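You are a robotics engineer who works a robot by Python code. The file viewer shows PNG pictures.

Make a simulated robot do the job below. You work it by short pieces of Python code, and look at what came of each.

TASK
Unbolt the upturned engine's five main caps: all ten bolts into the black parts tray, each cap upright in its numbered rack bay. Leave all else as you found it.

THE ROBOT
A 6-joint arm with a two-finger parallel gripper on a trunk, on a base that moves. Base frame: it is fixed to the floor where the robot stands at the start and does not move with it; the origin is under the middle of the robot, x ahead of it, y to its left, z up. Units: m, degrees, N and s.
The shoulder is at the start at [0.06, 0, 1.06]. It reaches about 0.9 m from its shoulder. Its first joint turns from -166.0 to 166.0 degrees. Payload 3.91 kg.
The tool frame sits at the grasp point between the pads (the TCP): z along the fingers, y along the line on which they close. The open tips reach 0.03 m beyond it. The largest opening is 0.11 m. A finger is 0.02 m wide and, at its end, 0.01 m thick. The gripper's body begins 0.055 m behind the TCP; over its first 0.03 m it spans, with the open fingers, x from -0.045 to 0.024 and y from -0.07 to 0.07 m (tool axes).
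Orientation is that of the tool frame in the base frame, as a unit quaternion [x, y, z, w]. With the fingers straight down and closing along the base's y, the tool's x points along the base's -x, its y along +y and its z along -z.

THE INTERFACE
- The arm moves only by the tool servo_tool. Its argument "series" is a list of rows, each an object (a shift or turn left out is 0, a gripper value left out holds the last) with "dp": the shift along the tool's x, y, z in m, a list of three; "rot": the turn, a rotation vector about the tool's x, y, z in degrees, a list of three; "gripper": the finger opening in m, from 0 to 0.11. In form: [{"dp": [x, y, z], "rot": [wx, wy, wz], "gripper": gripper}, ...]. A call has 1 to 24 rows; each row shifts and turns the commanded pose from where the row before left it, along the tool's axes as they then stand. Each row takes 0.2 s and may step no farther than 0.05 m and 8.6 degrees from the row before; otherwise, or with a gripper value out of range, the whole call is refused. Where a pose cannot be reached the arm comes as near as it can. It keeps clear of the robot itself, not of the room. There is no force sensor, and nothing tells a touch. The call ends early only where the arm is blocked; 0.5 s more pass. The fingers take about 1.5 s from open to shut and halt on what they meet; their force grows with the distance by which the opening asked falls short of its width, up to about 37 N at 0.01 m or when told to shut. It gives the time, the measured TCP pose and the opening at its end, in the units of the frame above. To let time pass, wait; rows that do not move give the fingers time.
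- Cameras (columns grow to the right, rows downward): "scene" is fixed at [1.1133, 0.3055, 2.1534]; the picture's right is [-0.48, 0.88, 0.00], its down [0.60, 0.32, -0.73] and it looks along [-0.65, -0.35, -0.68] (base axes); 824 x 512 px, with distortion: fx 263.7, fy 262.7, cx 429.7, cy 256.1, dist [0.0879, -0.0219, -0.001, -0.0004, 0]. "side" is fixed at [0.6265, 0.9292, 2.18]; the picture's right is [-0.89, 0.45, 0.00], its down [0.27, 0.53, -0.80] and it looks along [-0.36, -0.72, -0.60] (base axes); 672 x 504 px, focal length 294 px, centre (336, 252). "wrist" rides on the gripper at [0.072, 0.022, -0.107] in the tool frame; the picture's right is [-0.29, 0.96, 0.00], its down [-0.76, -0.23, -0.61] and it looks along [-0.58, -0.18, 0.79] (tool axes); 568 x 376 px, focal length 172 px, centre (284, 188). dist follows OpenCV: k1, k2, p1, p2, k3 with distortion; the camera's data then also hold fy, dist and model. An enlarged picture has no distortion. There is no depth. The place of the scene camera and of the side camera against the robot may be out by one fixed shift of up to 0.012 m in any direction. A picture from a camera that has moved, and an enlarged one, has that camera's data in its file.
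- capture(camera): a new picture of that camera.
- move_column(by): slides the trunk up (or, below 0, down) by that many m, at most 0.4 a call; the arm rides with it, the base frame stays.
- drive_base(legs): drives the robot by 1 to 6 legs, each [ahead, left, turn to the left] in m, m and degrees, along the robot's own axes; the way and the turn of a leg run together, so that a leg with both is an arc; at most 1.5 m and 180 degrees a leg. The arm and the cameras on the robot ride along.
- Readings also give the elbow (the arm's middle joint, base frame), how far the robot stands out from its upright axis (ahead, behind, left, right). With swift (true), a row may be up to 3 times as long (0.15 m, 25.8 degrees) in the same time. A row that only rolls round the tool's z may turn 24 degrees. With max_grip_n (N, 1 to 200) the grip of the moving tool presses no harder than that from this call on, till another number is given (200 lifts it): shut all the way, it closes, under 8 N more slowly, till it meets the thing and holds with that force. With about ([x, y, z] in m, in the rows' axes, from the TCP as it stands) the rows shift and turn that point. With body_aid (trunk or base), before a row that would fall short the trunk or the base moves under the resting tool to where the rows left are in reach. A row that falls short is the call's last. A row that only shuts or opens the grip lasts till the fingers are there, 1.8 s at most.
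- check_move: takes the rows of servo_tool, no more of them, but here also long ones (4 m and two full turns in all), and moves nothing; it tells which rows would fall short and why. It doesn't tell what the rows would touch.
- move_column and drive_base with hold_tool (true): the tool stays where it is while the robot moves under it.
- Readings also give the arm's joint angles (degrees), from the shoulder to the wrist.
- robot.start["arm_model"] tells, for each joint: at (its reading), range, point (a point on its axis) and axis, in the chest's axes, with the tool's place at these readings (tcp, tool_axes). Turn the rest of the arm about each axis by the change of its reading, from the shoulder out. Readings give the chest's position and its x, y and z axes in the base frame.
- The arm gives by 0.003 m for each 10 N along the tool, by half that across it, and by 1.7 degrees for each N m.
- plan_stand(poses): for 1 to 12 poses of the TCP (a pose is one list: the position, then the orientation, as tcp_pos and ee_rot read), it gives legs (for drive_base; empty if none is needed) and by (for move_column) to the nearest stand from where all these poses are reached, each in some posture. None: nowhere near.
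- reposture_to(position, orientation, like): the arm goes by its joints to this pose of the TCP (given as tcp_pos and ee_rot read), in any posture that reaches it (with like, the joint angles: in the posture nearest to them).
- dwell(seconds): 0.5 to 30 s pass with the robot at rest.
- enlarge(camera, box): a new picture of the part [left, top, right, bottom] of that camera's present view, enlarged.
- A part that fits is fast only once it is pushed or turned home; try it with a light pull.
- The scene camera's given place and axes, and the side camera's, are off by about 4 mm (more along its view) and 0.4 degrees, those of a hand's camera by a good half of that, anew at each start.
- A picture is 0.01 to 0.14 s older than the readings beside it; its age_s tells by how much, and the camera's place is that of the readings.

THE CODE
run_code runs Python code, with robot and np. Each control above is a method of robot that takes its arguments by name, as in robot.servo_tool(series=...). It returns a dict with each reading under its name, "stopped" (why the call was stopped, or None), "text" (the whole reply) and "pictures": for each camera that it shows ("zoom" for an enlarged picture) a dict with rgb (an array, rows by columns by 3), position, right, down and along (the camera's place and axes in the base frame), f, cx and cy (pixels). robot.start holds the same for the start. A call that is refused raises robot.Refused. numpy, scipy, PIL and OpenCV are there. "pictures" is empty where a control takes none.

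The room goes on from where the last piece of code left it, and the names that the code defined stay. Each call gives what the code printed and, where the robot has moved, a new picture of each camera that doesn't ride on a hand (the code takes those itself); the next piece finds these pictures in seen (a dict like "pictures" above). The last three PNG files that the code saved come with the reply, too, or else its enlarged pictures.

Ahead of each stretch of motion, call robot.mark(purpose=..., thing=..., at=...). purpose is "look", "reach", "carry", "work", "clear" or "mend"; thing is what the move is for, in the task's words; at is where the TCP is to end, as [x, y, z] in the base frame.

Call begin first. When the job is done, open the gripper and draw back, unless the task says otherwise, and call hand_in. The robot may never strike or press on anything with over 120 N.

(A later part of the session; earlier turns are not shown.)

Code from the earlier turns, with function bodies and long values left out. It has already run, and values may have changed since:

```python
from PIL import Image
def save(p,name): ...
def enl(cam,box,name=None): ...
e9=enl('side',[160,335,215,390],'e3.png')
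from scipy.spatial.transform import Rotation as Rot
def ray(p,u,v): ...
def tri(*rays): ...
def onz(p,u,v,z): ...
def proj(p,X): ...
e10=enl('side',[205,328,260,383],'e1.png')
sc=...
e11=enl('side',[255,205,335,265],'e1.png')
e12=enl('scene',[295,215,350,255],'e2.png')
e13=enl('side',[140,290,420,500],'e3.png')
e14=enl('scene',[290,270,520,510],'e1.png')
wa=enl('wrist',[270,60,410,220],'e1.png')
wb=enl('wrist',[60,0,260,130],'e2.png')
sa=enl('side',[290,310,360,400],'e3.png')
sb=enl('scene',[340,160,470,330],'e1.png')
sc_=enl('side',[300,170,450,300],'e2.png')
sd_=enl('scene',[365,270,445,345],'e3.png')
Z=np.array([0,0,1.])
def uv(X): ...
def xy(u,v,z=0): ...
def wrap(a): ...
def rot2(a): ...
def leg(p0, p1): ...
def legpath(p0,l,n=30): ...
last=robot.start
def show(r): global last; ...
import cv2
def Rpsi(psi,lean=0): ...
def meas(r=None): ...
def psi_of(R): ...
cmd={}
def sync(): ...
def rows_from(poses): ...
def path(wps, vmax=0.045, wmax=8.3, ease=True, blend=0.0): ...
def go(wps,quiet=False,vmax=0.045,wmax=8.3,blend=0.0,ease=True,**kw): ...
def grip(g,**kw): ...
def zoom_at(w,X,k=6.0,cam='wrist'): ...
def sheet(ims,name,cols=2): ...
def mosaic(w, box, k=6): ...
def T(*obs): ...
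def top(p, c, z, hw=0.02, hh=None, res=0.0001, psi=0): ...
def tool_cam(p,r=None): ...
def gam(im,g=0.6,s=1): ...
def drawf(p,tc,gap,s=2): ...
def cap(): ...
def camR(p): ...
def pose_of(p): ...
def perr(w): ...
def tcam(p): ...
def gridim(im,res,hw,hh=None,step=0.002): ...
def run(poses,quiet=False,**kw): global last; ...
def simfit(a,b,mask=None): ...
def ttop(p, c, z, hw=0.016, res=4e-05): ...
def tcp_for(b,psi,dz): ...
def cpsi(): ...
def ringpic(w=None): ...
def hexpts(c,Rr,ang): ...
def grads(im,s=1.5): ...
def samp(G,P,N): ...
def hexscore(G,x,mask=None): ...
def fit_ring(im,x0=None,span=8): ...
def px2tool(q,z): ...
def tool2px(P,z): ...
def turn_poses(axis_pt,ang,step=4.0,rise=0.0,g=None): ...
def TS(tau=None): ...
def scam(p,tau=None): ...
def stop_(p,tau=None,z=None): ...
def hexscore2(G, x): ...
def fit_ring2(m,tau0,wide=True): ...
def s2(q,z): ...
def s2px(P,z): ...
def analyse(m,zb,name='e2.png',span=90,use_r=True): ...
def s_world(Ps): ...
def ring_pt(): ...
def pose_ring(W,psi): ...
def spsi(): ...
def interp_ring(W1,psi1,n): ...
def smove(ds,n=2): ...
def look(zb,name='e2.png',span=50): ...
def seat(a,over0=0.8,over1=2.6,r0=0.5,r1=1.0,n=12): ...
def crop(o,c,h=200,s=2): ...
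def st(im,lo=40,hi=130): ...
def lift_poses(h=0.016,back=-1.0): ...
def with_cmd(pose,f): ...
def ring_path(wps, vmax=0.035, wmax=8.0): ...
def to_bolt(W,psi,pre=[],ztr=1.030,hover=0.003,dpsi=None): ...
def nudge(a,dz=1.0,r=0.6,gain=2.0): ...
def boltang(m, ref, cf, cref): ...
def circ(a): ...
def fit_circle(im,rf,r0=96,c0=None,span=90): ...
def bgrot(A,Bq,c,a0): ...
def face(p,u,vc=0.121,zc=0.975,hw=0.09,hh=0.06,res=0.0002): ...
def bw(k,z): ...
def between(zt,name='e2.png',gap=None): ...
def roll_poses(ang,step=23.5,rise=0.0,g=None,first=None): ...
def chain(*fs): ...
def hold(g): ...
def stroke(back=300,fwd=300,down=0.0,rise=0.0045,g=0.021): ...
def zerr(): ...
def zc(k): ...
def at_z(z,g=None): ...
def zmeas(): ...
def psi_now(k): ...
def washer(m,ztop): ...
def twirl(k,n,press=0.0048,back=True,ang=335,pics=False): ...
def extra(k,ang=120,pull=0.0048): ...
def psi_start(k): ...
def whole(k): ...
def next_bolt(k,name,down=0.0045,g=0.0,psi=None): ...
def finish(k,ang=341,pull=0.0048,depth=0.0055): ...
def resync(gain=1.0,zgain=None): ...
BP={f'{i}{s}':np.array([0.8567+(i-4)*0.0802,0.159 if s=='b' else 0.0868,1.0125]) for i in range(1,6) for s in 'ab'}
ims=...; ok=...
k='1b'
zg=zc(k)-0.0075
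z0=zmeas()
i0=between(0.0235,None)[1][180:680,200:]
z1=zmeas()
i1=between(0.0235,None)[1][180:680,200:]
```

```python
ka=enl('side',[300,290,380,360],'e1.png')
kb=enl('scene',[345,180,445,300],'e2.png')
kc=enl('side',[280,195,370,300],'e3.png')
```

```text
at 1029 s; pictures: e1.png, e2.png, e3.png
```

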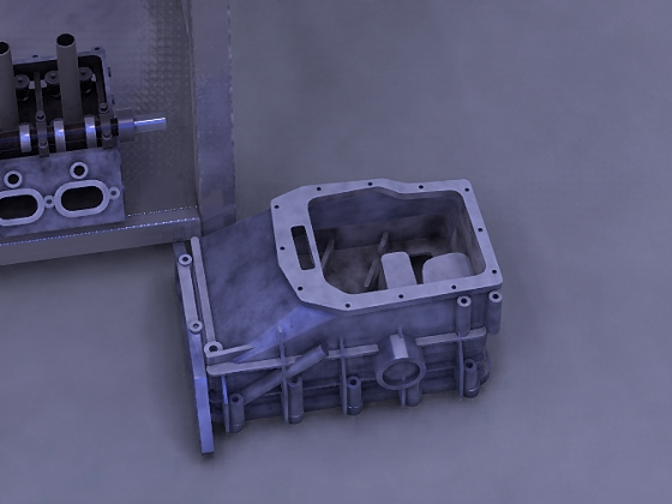

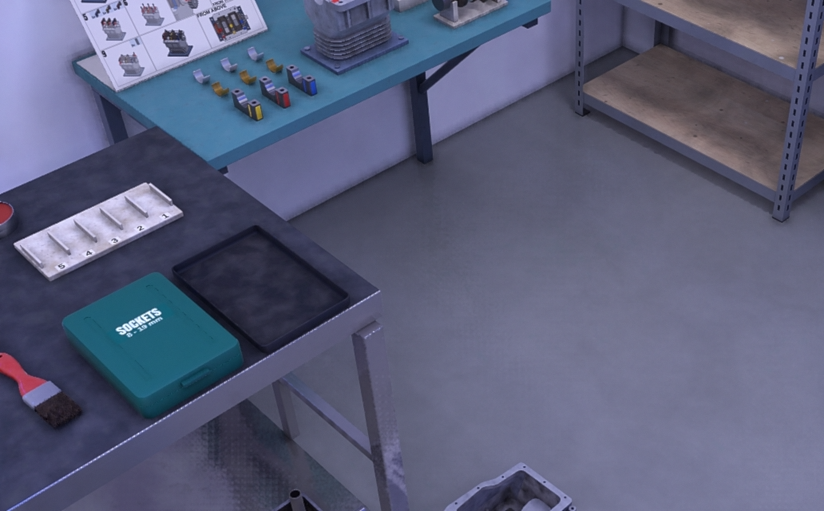

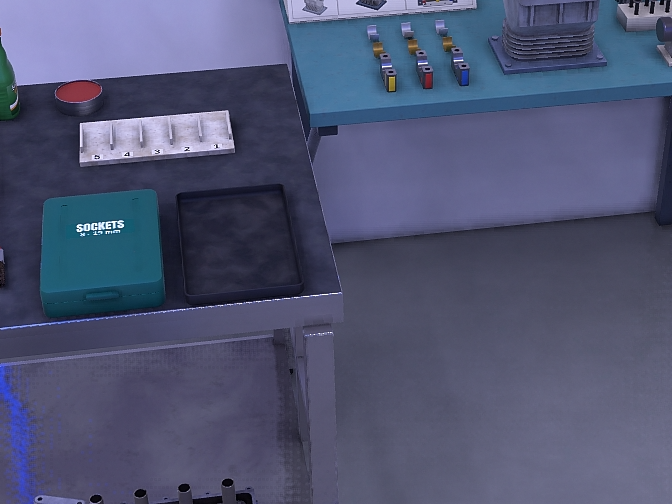

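```python
from scipy.optimize import least_squares
# observations: name -> list of (camera id, picture, u, v)
OBS={}
def ob(n,*o): OBS.setdefault(n,[]).extend(o)
KN={}
sd2={'5a':(e9,213,137),'5b':(e9,182,263),'4a':(e9,383,106),'4b':(e9,360,230),'3a':(e9,548,77),'3b':(e9,534,198),'2a':(e10,298,112),'2b':(e10,289,231),'1a':(e10,457,79),'1b':(e10,456,200)}
for k in sc:
    p,a,b=sc[k];ob(k,('sc',p,a+.5,b+.5),('sd',*sd2[k]));KN[k]=bw(k,1.012)
ob('st1',('w',wa,160,61),('sd',sa,212,356));ob('st2',('w',wa,407,43),('sd',e13,420,411),('sc',e14,559,321))
ob('c1',('w',wb,397,130),('sd',ka,185,260),('sc',sd_,339,307));ob('c2',('w',wb,453,129),('sd',ka,196,326),('sc',sd_,388,351))
ob('c3',('sd',ka,469,181),('sc',sd_,520,128));ob('c4',('sd',ka,502,280),('sc',sd_,603,188));ob('c5',('sd',ka,208,453),('sc',sd_,446,446),('w',wb,525,138))
ob('bench_c',('sd',kc,342,292),('sc',kb,379,290));ob('bench_far',('sd',kc,288,64),('sc',kb,156,127))
ob('teal_c',('sd',kc,310,114),('sc',kb,210,162));ob('teal_r',('sc',sb,481,59),('sd',sc_,525,152))
for n,a,b in [('far5',(127,285),(140,131)),('far1',(524,100),(399,110)),('near5',(234,386),(139,199)),('near1',(635,189),(411,176)),('l5',(269,353),(170,191)),('l3',(429,275),(275,181)),('l1',(581,202),(379,172))]:
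    ob(n,('sc',e12,*a),('sd',e11,*b))
ob('tray_fl',('sc',kb,173,268),('sd',kc,177,193));ob('tray_fr',('sc',kb,257,226),('sd',kc,283,184));ob('tray_nr',('sc',kb,351,298),('sd',kc,303,287));ob('tray_nl',('sc',kb,266,347),('sd',kc,187,297))
names=[n for n in OBS if n not in KN]
X0=np.array([tri(*[ray(*o[1:]) for o in OBS[n]])[0] for n in names])
def fixcam(p,cid,x):
    if cid=='w': return p
    c=x[:6] if cid=='sc' else x[6:12];Q=Rot.from_rotvec(c[3:]).as_matrix();q=dict(p)
    q['position']=np.array(p['position'])+c[:3]
    for k in('right','down','along'): q[k]=Q@np.array(p[k])
    return q
def resid(x):
    P=dict(zip(names,x[12:].reshape(-1,3)));P.update(KN);r=[]
    for n in OBS:
        for cid,p,a,b in OBS[n]:
            s=1.5 if cid!='w' else p['f']*0.004
            r+=list((proj(fixcam(p,cid,x),P[n])-[a,b])/s)
    r+=list(x[:3]/0.009)+list(x[6:9]/0.009)+list(x[3:6]/0.005)+list(x[9:12]/0.005)
    zs=[P[n][2] for n in('far5','far1','near5','near1','l5','l3','l1')];r+=list((np.array(zs)-np.mean(zs))/0.001)
    r+=[(P['bench_c'][2]-P['bench_far'][2])/0.002,(P['teal_c'][2]-P['teal_r'][2])/0.01,(P['c5'][2]-0.003)/0.004]
    return np.array(r)
s=least_squares(resid,np.concatenate([np.zeros(12),X0.ravel()]),loss='soft_l1');CAL=s.x[:12];print(CAL,np.abs(s.fun).max())
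MP=dict(zip(names,s.x[12:].reshape(-1,3)))
for n in names: print(n,uv(MP[n]))
```

```text
[-0.0081 -0.0025  0.0033  0.0007 -0.0011 -0.0012 -0.0052 -0.005   0.0027  0.0008 -0.0026  0.0089] 2.811602293719185
st1 [ 0.3653 -0.1987  0.1334]
st2 [0.3643 0.3754 0.1333]
c1 [ 0.1657 -0.6388  0.0971]
c2 [ 0.1703 -0.5372  0.0999]
c3 [-0.1965 -0.6433  0.1453]
c4 [-0.1873 -0.4757  0.1601]
c5 [ 0.1804 -0.4265  0.0044]
bench_c [ 0.0646 -0.7381  0.7898]
bench_far [ 0.0266 -1.5165  0.7895]
teal_c [ 0.0092 -1.3526  0.7622]
teal_r [-1.0381 -1.3074  0.7612]
far5 [ 0.4522 -1.3408  0.8073]
far1 [ 0.1721 -1.3263  0.8073]
near5 [ 0.4586 -1.1999  0.8075]
near1 [ 0.1786 -1.1867  0.8071]
l5 [ 0.4274 -1.2125  0.8072]
l3 [ 0.3187 -1.2073  0.8073]
l1 [ 0.2104 -1.2011  0.8072]
tray_fl [ 0.2986 -1.0351  0.8235]
tray_fr [ 0.1132 -1.0318  0.8165]
tray_nr [ 0.129  -0.7347  0.8144]
tray_nl [ 0.3131 -0.7377  0.8232]
at 1029 s; pictures: none, as the robot has not moved
```

```python
p=cmd['p']-Z*0.005
run([(p,cmd['R'],None),(p,cmd['R'],0.03)],quiet=True)
CAPC={i:np.array([0.8567+(i-4)*0.0802,0.1229]) for i in range(1,6)}
robot.mark(purpose='reach',thing='cap 1',at=list(xy(*CAPC[1],1.012)))
p0=cmd['p'].copy()
go([(p0+Z*0.017,None,0.06),(xy(*CAPC[1],1.075),Rpsi(180),0.11)],vmax=0.02,blend=0.4)
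def capview(z,name='e1.png',hw=0.035,hh=0.065,box=[170,60,400,235]):
    w=cap();m=mosaic(w,box,5);n=(int(2*hw/0.0001),int(2*hh/0.0001))
    gx,gy=np.meshgrid((np.arange(n[0])+.5)*0.0001-hw,(np.arange(n[1])+.5)*0.0001-hh);X=np.stack([gx,gy,z+0*gx],-1)
    q=(proj(tcam(m),X)-0.5).astype(np.float32);im=gam(cv2.remap(m['rgb'],q[...,0],q[...,1],cv2.INTER_CUBIC),0.55).copy()
    for sy in(-1,1): cv2.circle(im,(int(n[0]/2-10),int(n[1]/2-2+sy*361)),42,(0,255,0),1)
    im=np.ascontiguousarray(np.rot90(im))
    if name: Image.fromarray(im).save(name)
    return m,im
zt=zmeas()-1.0305;print(zt,last['finger_gap']);m,im=capview(zt);save(m,'e2.png')
```

```text
t 1031.2 uv [0.6133 0.122  1.0768] psi 179.7 err [-2.8 -0.9  1.8] rot [-0.13 -0.1   0.29] gap 0.1094 J [17.1, 43.4, 0.0, 64.7, 0.1, 72.0, -107.4] cz 1.1289  
0.04572267450008605 0.1094
at 1031 s; pictures: scene, side, e1.png, e2.png
```

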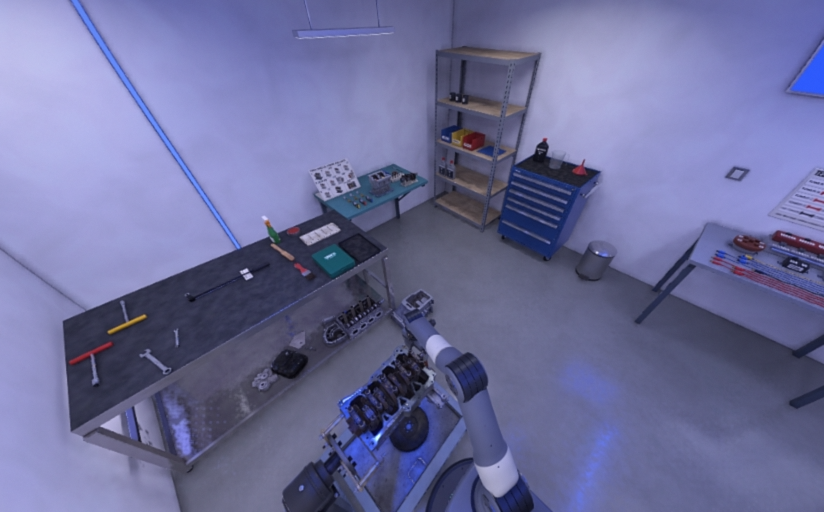

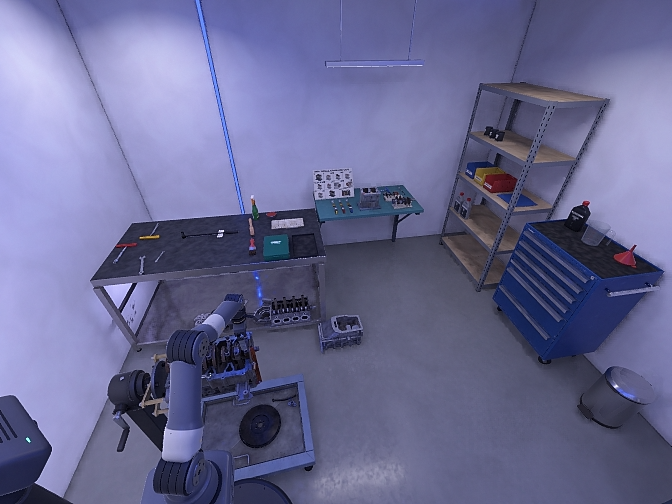

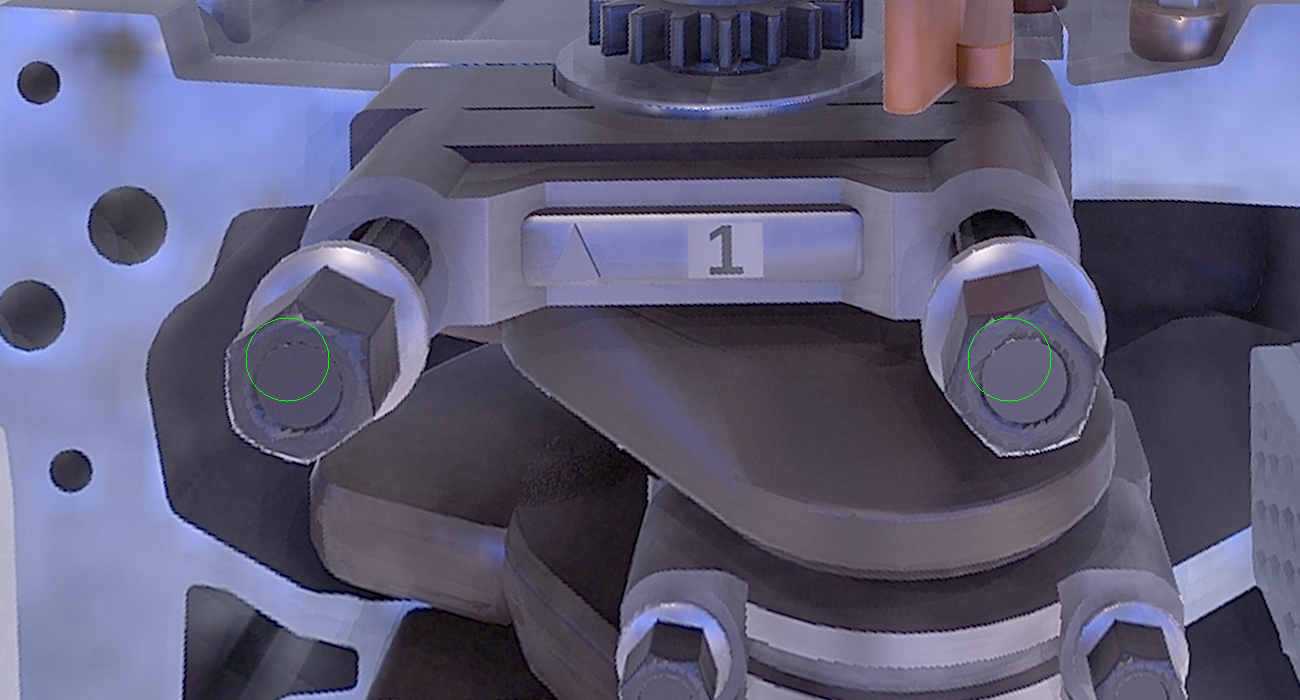

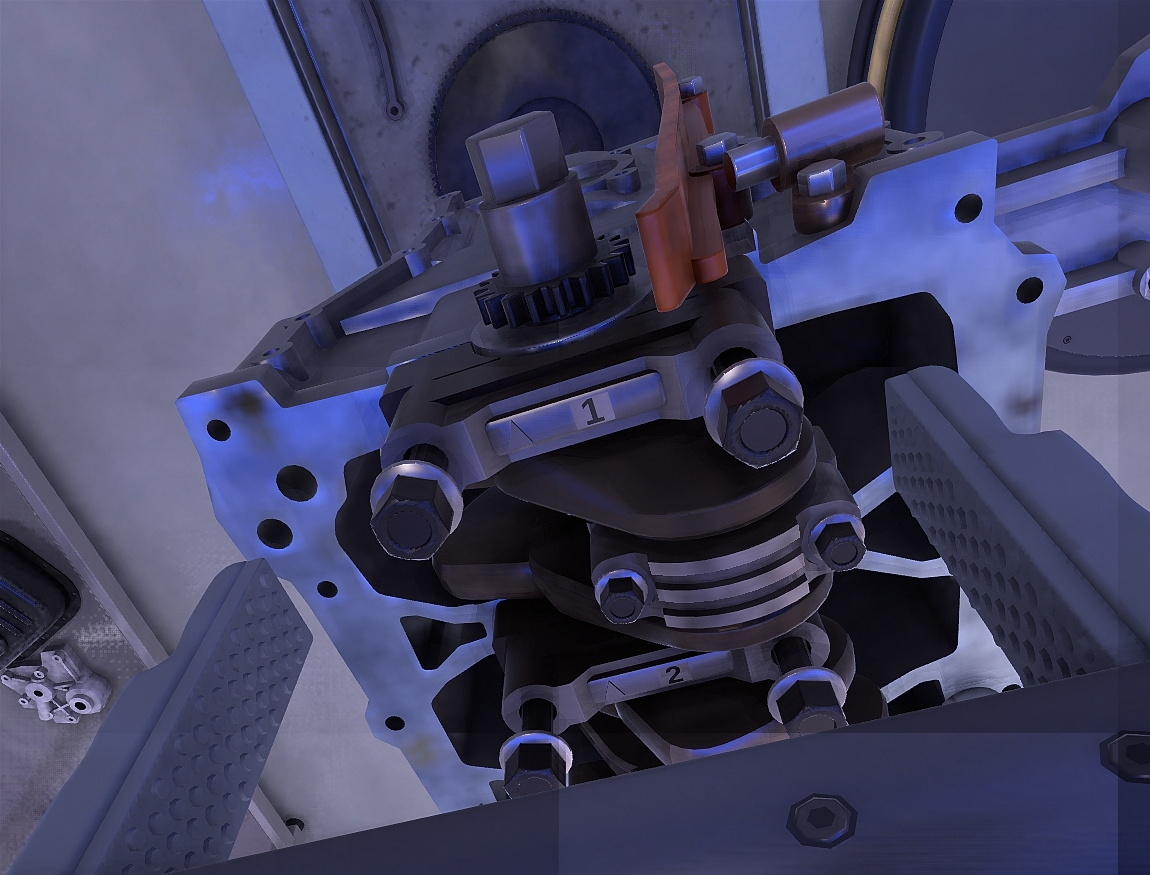

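```python
print(resync(1.0))
p=cmd['p']+xy(0.0021,0.0014,0);q=p.copy();q[2]=1.012
run(chain(lambda:path([(p-Z*0.01,Rpsi(180),None),(q,None,None)],vmax=0.018),lambda:hold(0.0)))
z0=zmeas();m,i0=capview(z0-1.001,None)
robot.mark(purpose='carry',thing='cap 1 with its loose bolts to rack bay 1',at=list(xy(0.207,-1.26,0.868)))
go([(cmd['p']+Z*0.008,None,None)],vmax=0.003)
z1=zmeas();print((z1-z0)*1000);m,i1=capview(z0-1.001,None);sheet([i0,i1],'e1.png',1)
```

```text
[-2.8 -1.   1.2]
t 1033.5 uv [0.6175 0.1249 1.0126] psi 179.7 err [2.1 1.6 0.6] rot [-0.24 -0.09  0.29] gap 0.0948 J [16.9, 47.8, 0.0, 69.2, 0.1, 63.1, -107.2] cz 1.1289  
t 1034.8 uv [0.6171 0.1252 1.0188] psi 179.8 err [ 1.7  1.9 -1.2] rot [-0.34  0.04  0.18] gap 0.0948 J [16.8, 47.2, 0.0, 68.7, 0.1, 64.2, -107.1] cz 1.1289  
7.689477168690173
at 1035 s; pictures: scene, side, e1.png
```

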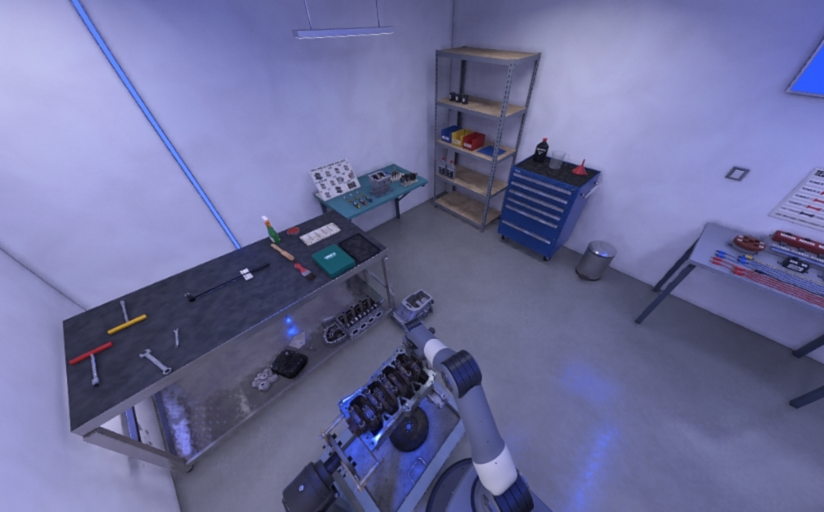

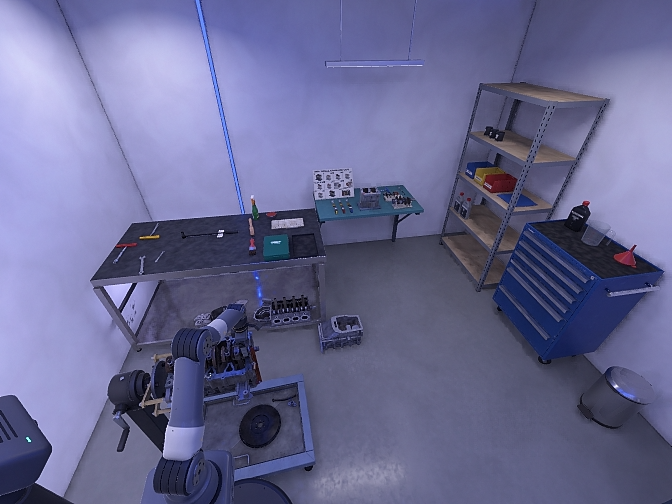

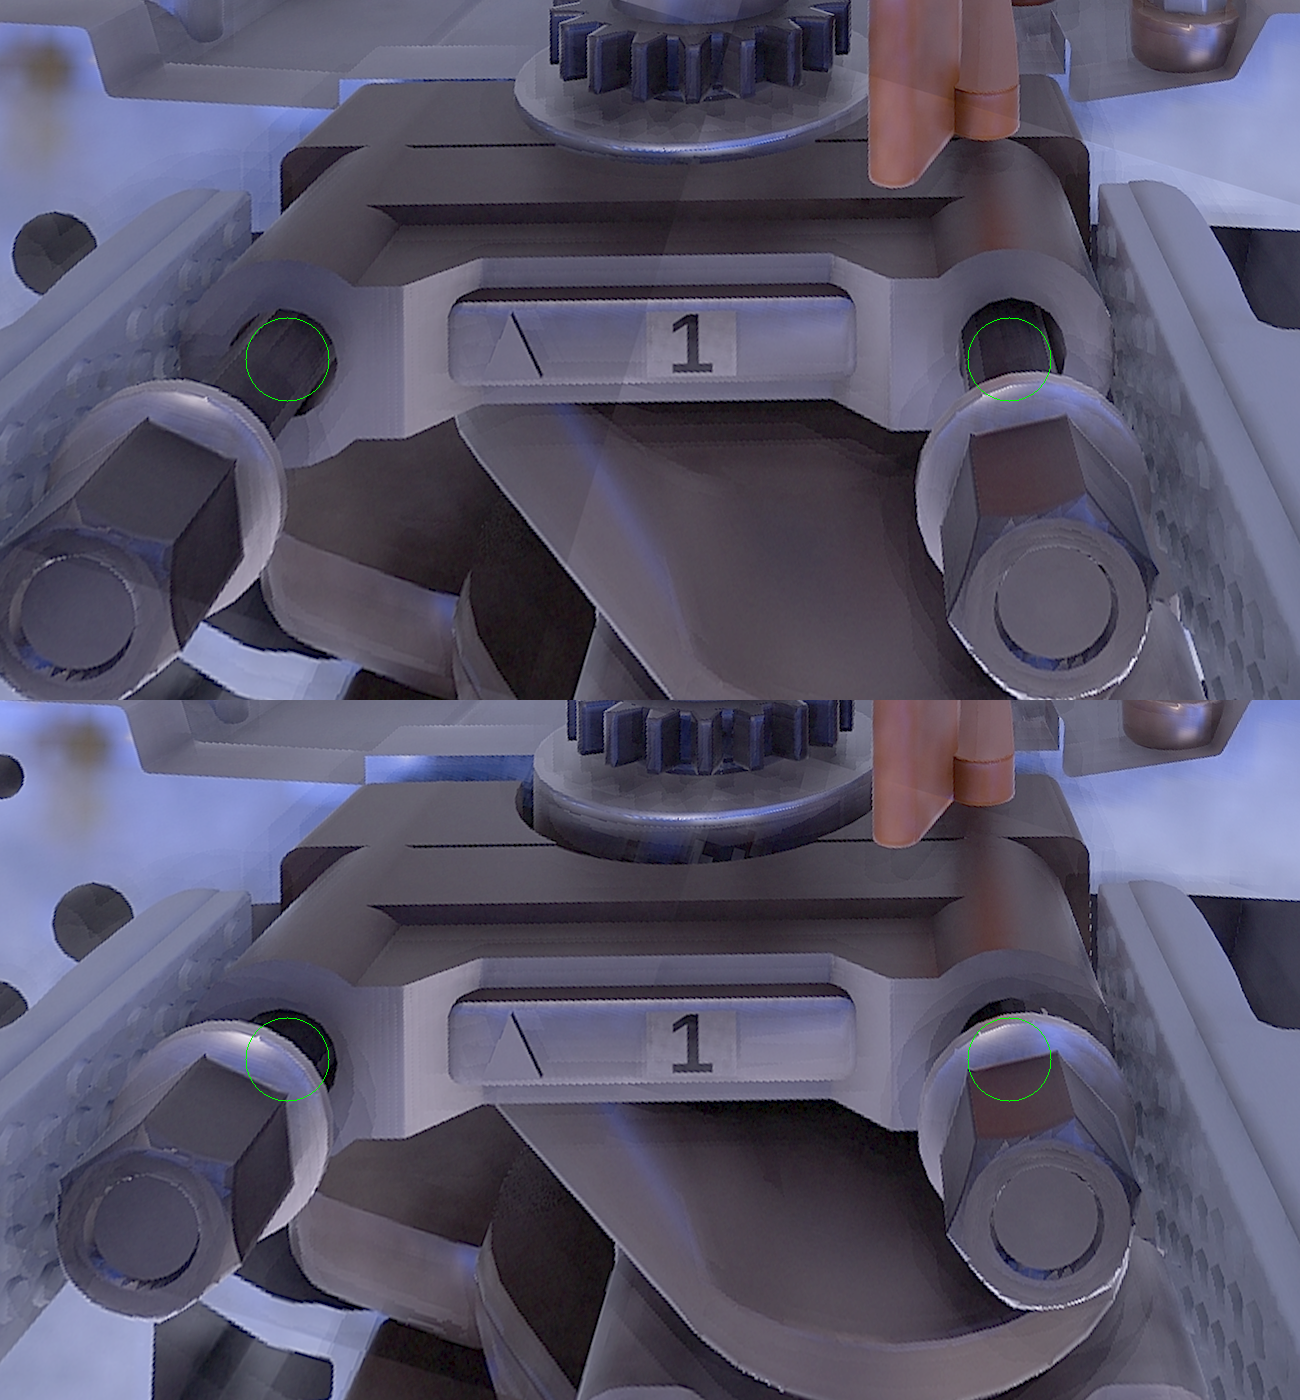

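```python
go([(cmd['p']+Z*0.024,None,None)],vmax=0.006)
z2=zmeas();print((z2-z0)*1000);m,i1=capview(z0-1.001,'e1.png')
sx=enl('side',[215,315,275,375],'e2.png');sx=enl('scene',[380,335,440,395],'e3.png')
```

```text
t 1036.3 uv [0.6172 0.125  1.0431] psi 179.8 err [ 1.8  1.8 -0.9] rot [-0.23  0.03  0.18] gap 0.0948 J [16.8, 45.3, 0.0, 67.4, 0.1, 67.5, -107.1] cz 1.1289  
31.336632411449685
at 1036 s; pictures: scene, side, e1.png, e2.png, e3.png
```

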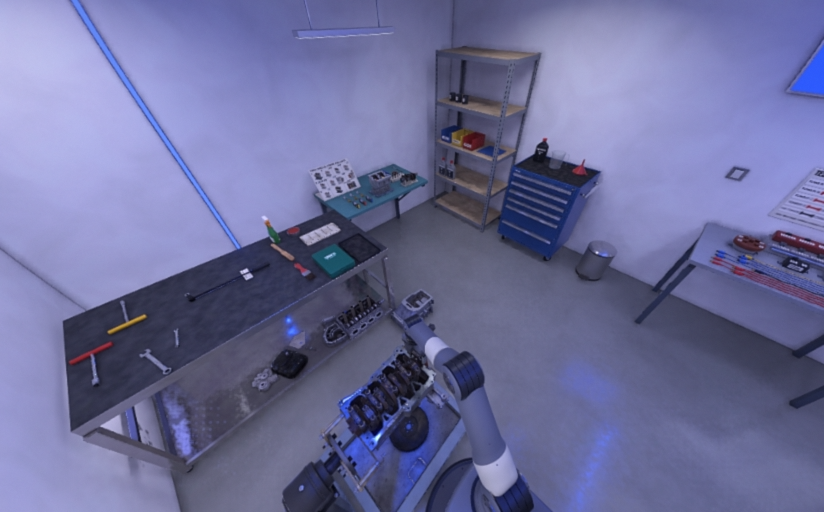

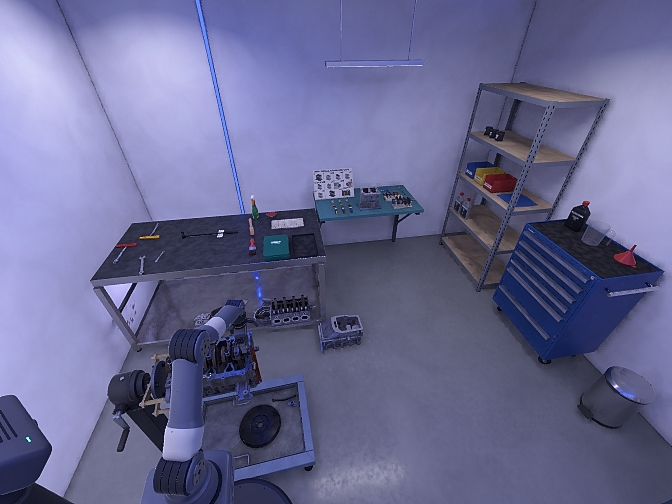

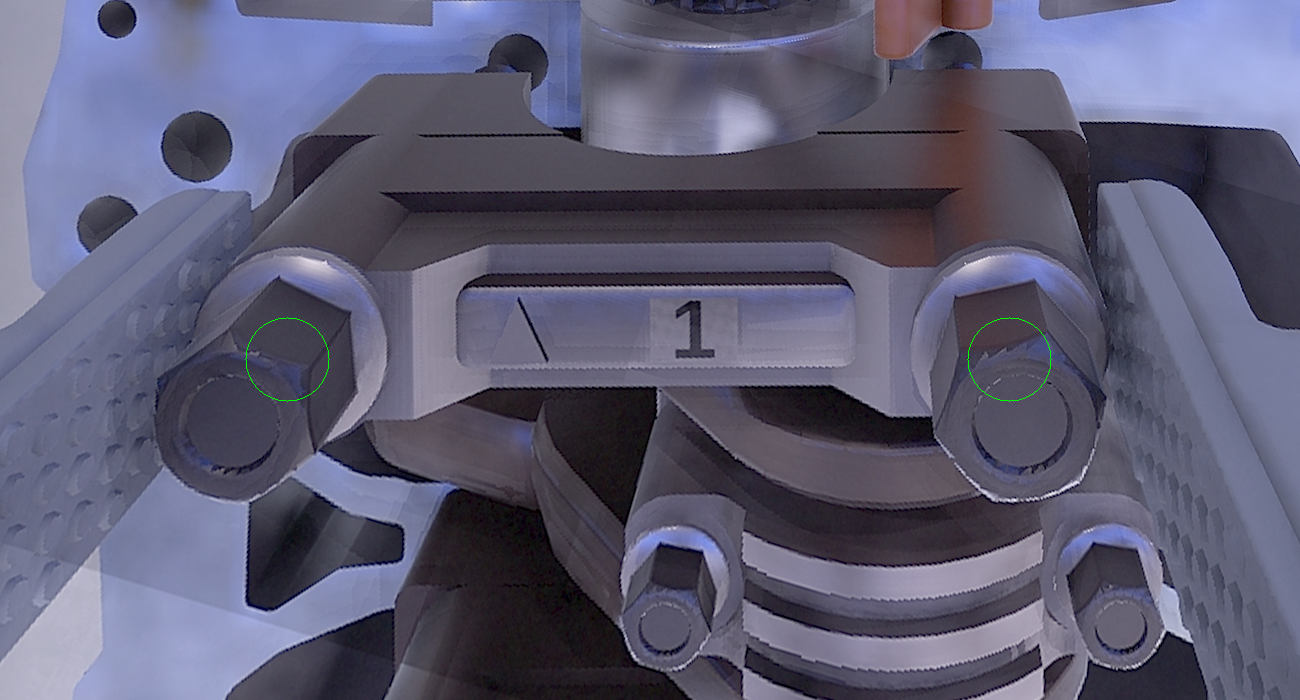

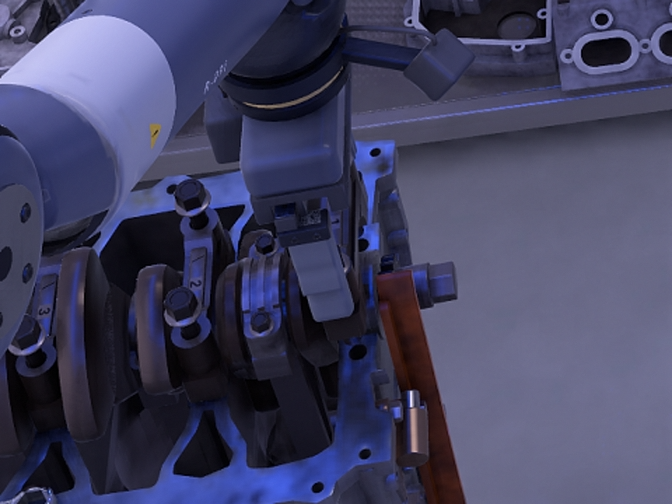

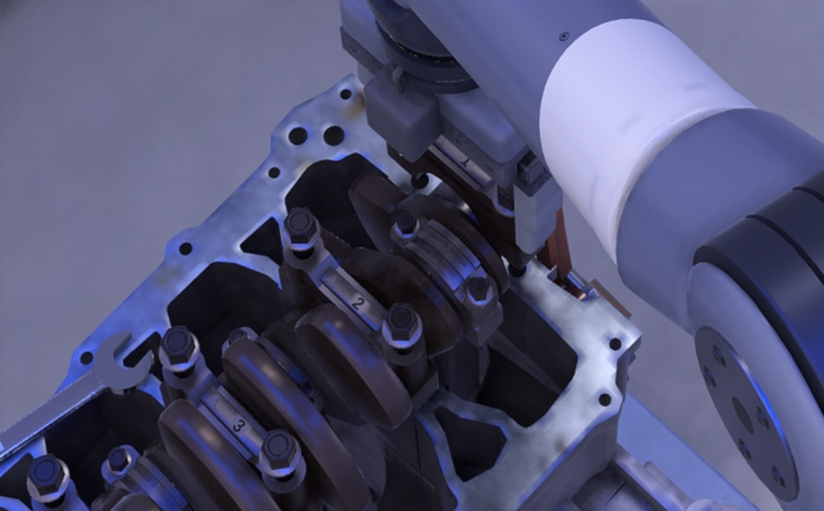

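```python
p0=cmd['p'].copy()
go([(p0+Z*0.05,None,None),(p0+Z*0.085,None,None),(xy(0.70,0.235,1.135),Rpsi(92),None)],vmax=0.03,blend=0.7)
m,i1=capview(0.0125,'e1.png')
sx=enl('side',[185,310,265,390],'e2.png');sx=enl('scene',[380,335,460,415],'e3.png')
```

```text
t 1039.7 uv [0.7021 0.2346 1.1348] psi 91.7 err [ 2.1 -0.4 -0.2] rot [-0.16  0.02  0.33] gap 0.0948 J [10.2, 20.9, 0.0, 88.6, 0.1, 70.6, -12.5] cz 1.1289
at 1040 s; pictures: scene, side, e1.png, e2.png, e3.png
```

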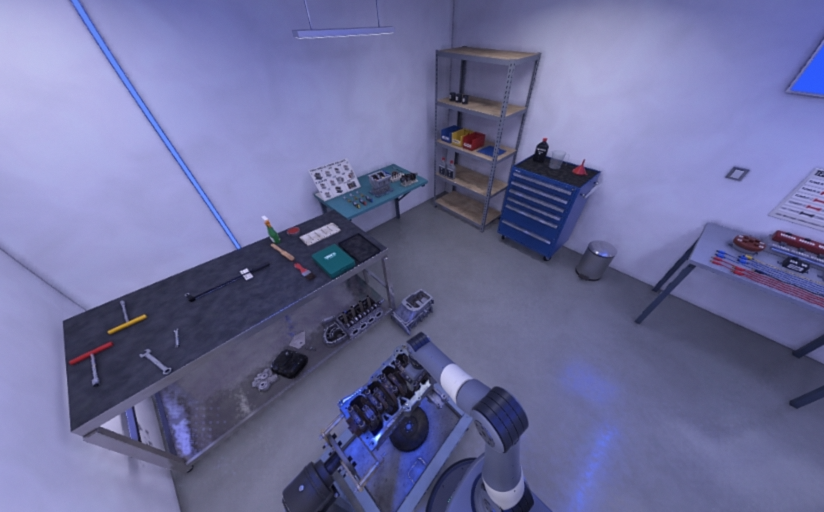

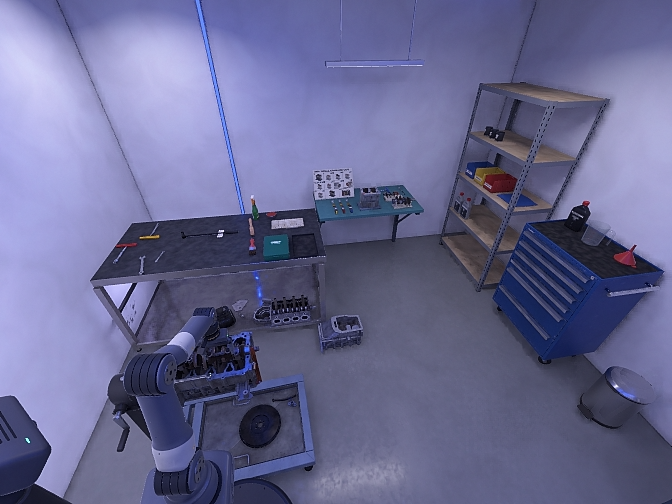

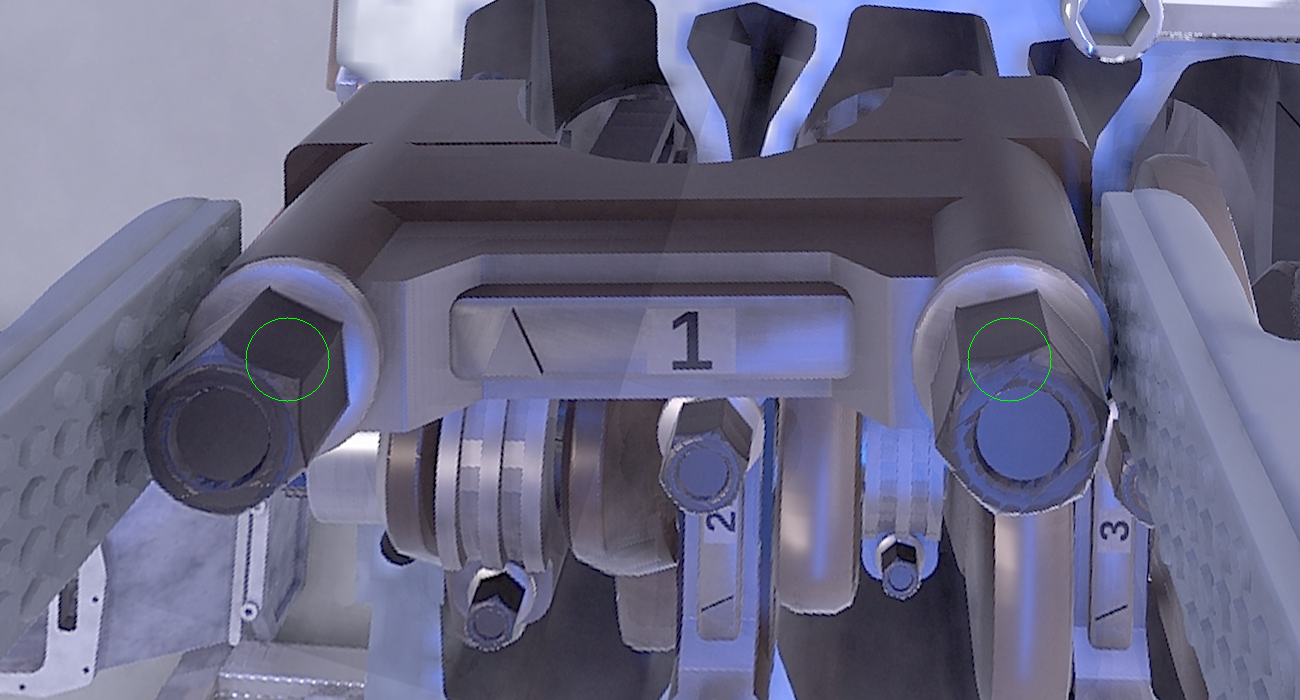

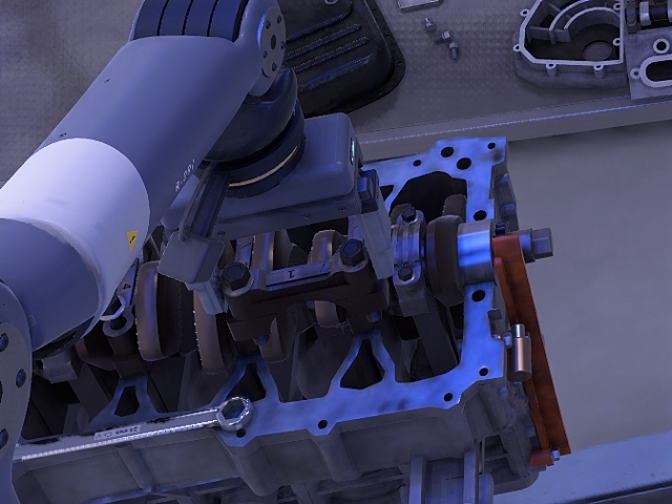

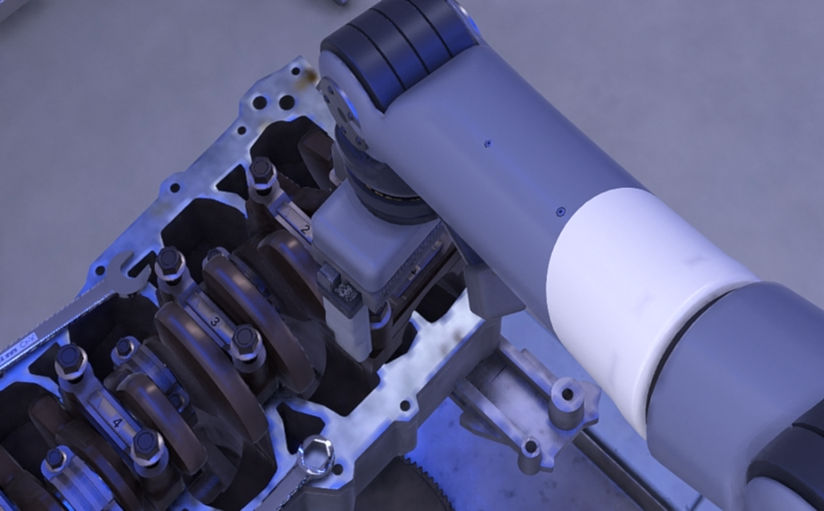

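```python
def bpose(u,v,h): return list(xy(u,v)[:2])+[h-13.6]
def clearance(pp):
    q=np.array([uv(x[:2]) for x in pp]);out={}
    def box(u0,u1,v0,v1): return np.hypot(np.maximum(np.maximum(u0-q[:,0],q[:,0]-u1),0),np.maximum(np.maximum(v0-q[:,1],q[:,1]-v1),0)).min()-0.30
    return {'stand':round(box(0.362,1.3,-0.2,0.378),3),'casting':round(box(-0.2,0.185,-0.68,-0.43),3),'bench':round(box(0.055,2,-1.55,-0.74),3)}
def plan(wps,start=None):
    p=list(start or last['robot x, y, heading']);L=[];pp=[]
    for w_ in wps:
        t=bpose(*w_);t[2]=p[2]+wrap(t[2]-p[2]);l=leg(p,t);L.append(l);pp.append(legpath(p,l));p=t
    print(np.round(L,3).tolist(),clearance(np.vstack(pp)));return L
def drive(wps):
    global last
    r=robot.drive_base(legs=plan(wps));last=r;b=r['robot x, y, heading']
    print('t',r['time'],'base uv',uv(np.array(b[:2])),'head %.1f'%(b[2]+13.6),'tcp',uv(np.array(r['tcp_pos'])),'gap',r['finger_gap'],r['stopped'] or '',r.get('cut short',''))
    p,R=meas();p2,R2=pose_of(cap());cmd['p']=0.5*(p+p2);cmd['R']=Rpsi(0.5*(psi_of(R)+psi_of(R)+wrap(psi_of(R2)-psi_of(R)))) if R[2,2]<-0.9998 else R2
    if r['stopped']: raise RuntimeError(r['text'])
    return r
plan([(0.17,0.76,-90),(-0.62,-0.45,-90),(-0.30,-1.10,-10)])
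drive([(0.17,0.76,-90.5),(-0.62,-0.45,-90.5)])
drive([(-0.30,-1.10,-10)])
m,i1=capview(0.0125,'e1.png')
w=cap();mr1=mosaic(w,[60,0,510,240],4);save(mr1,'e2.png')
```

```text
[[-0.061, -0.609, 0.5], [1.21, -0.79, 0.0], [0.764, -0.188, 80.0]] {'stand': np.float64(0.018), 'casting': np.float64(0.041), 'bench': np.float64(0.055)}
[[-0.059, -0.61, 0.0], [1.217, -0.779, 0.0]] {'stand': np.float64(0.018), 'casting': np.float64(0.041), 'bench': np.float64(0.424)}
t 1065.7 base uv [-0.6273 -0.4545] head -92.0 tcp [-0.712  -0.9148  1.135 ] gap 0.0948  
[[0.772, -0.166, 82.0]] {'stand': np.float64(0.722), 'casting': np.float64(0.111), 'bench': np.float64(0.055)}
t 1074.8 base uv [-0.3087 -1.0924] head -10.4 tcp [ 0.1292 -1.2446  1.1353] gap 0.0948  leg 1
at 1075 s; pictures: scene, side, e1.png, e2.png
```

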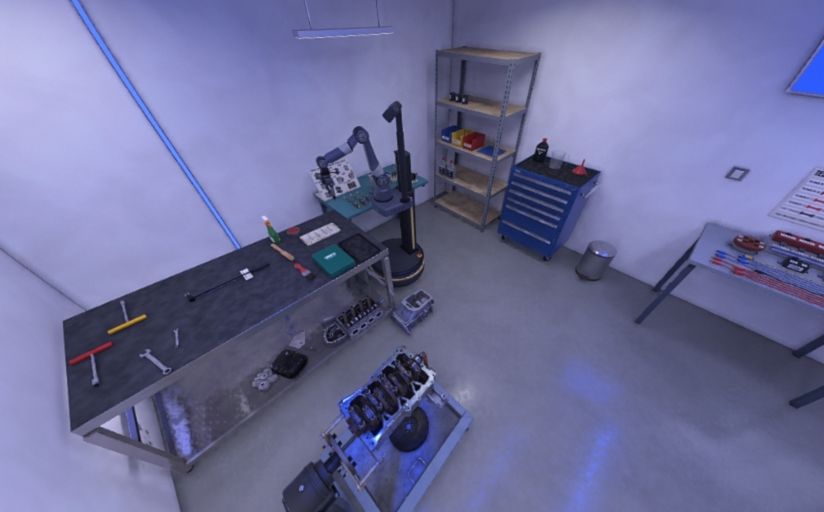

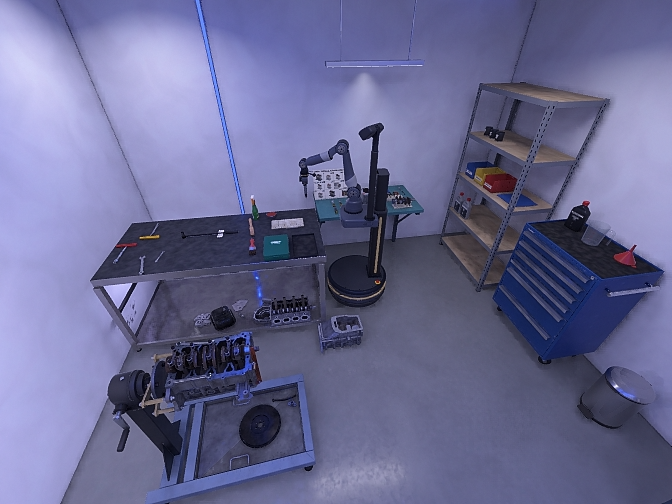

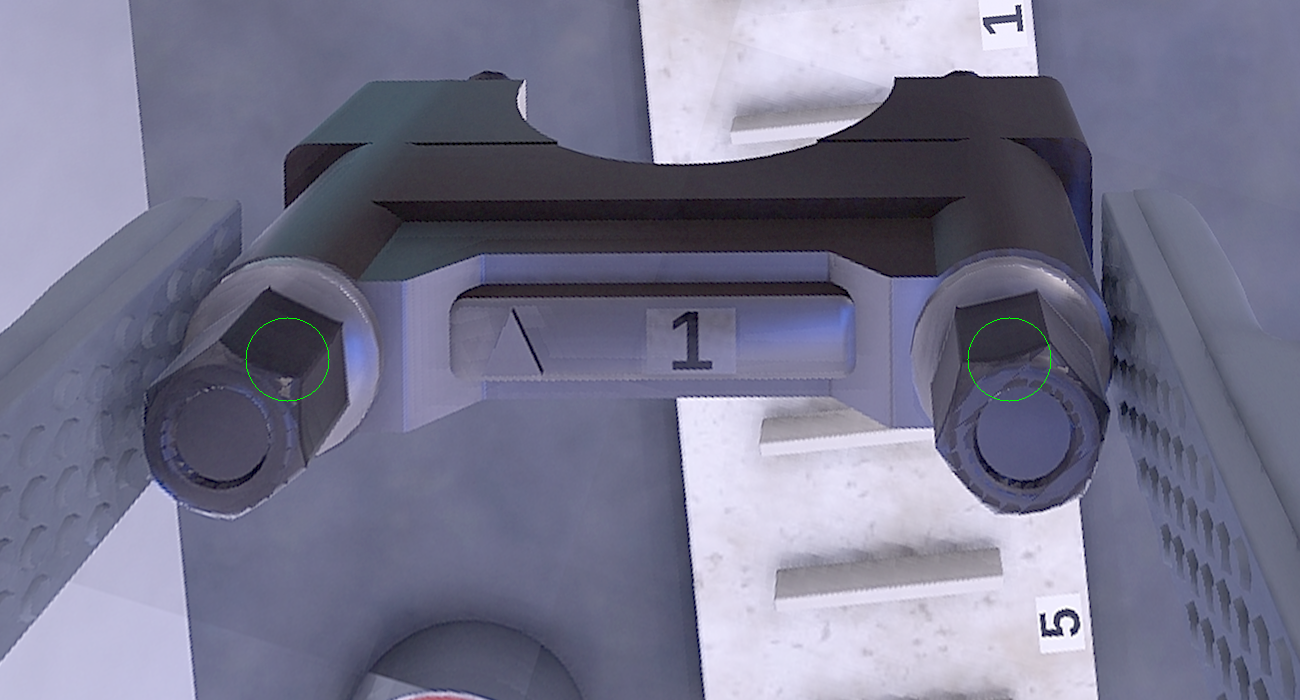

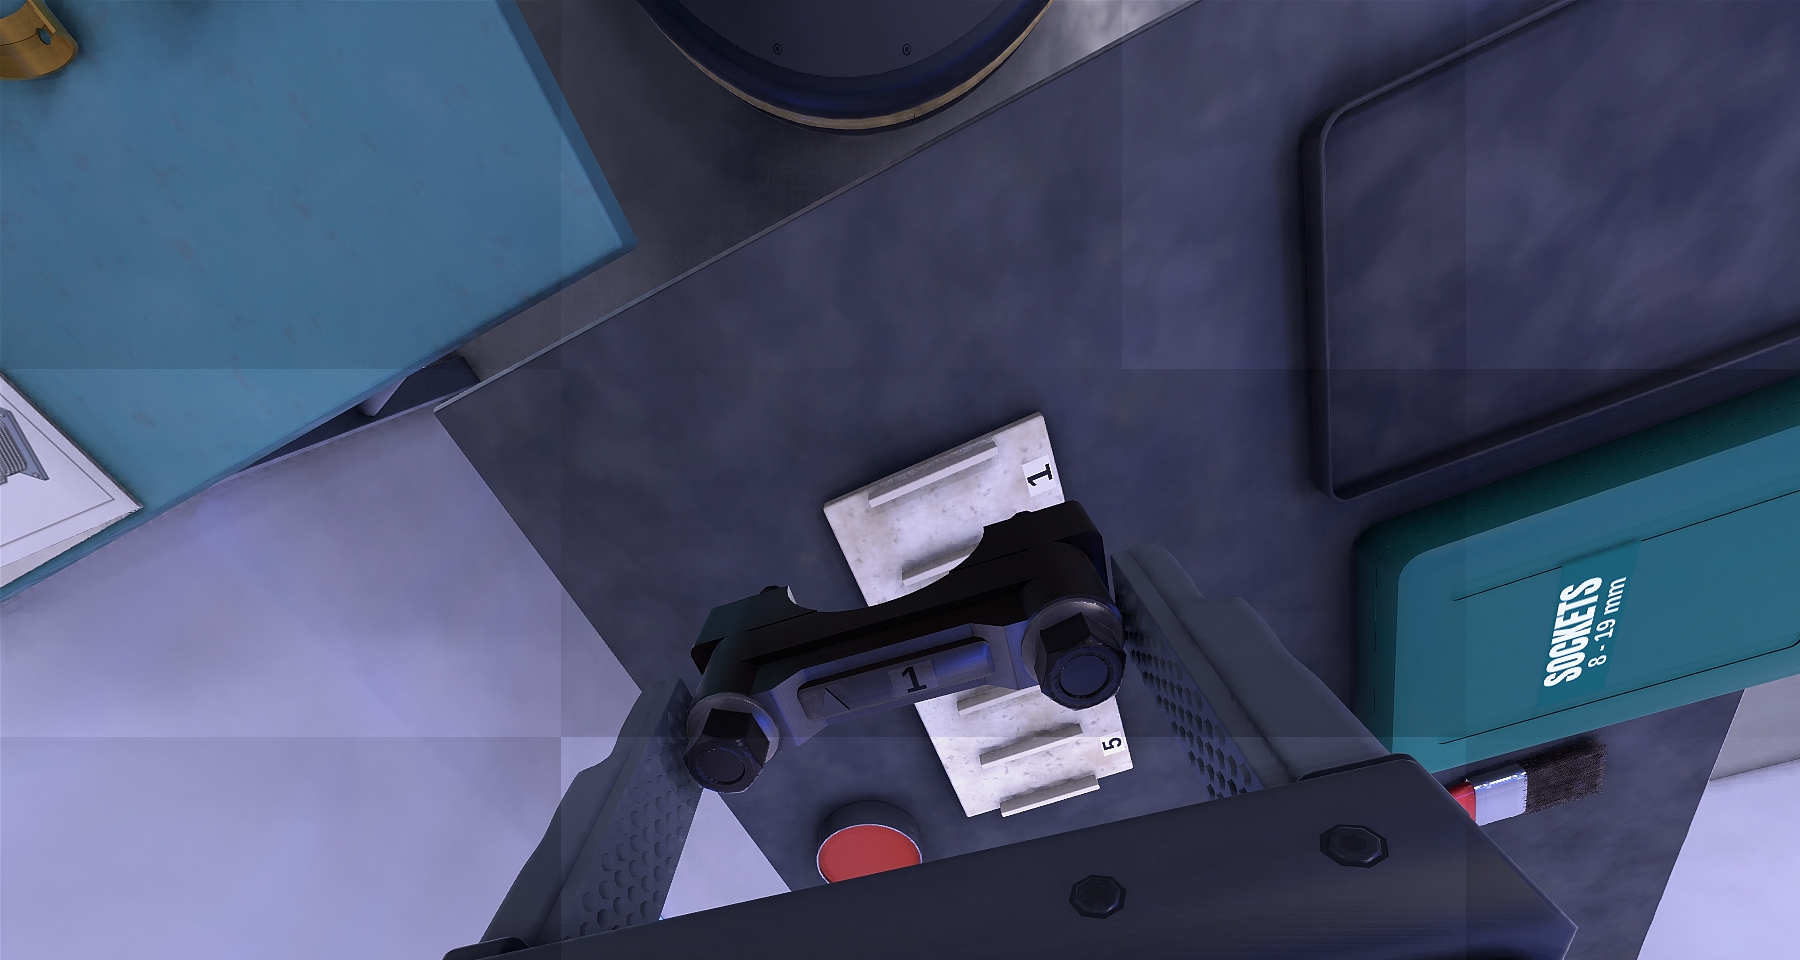

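```python
for n,a in [('far1',(824,506)),('near1',(1044,414)),('far5',(967,817)),('near5',(1132,768)),('l1',(1040,476)),('l5',(1112,743)),('bench_far',(436,412)),('teal_c',(623,247))]:
    ob(n,('w',mr1,*a))
s=least_squares(resid,s.x,loss='soft_l1');CAL=s.x[:12];print(CAL,np.abs(s.fun).max())
MP=dict(zip(names,s.x[12:].reshape(-1,3)))
for n in names[7:]: print(n,uv(MP[n]))
zr=MP['l3'][2]
Image.fromarray(top(mr1,(0.27,-1.13),zr,0.26,0.26,0.0005)).save('e1.png')
```

```text
[-0.0059 -0.0065  0.0011  0.002  -0.0004 -0.0069 -0.0021 -0.0062  0.005   0.0026 -0.0024  0.0059] 3.1520712064732033
bench_c [ 0.0641 -0.7261  0.7965]
bench_far [ 0.0243 -1.496   0.7964]
teal_c [ 0.0031 -1.3563  0.7569]
teal_r [-1.0417 -1.297   0.7613]
far5 [ 0.447  -1.3265  0.8129]
far1 [ 0.1682 -1.3114  0.8127]
near5 [ 0.4539 -1.1871  0.8131]
near1 [ 0.1755 -1.1722  0.8128]
l5 [ 0.4232 -1.1978  0.8133]
l3 [ 0.315  -1.1934  0.813 ]
l1 [ 0.2073 -1.1857  0.8132]
tray_fl [ 0.2953 -1.024   0.828 ]
tray_fr [ 0.1107 -1.0201  0.8212]
tray_nr [ 0.1271 -0.7262  0.818 ]
tray_nl [ 0.3106 -0.7299  0.8266]
at 1075 s; pictures: e1.png
```

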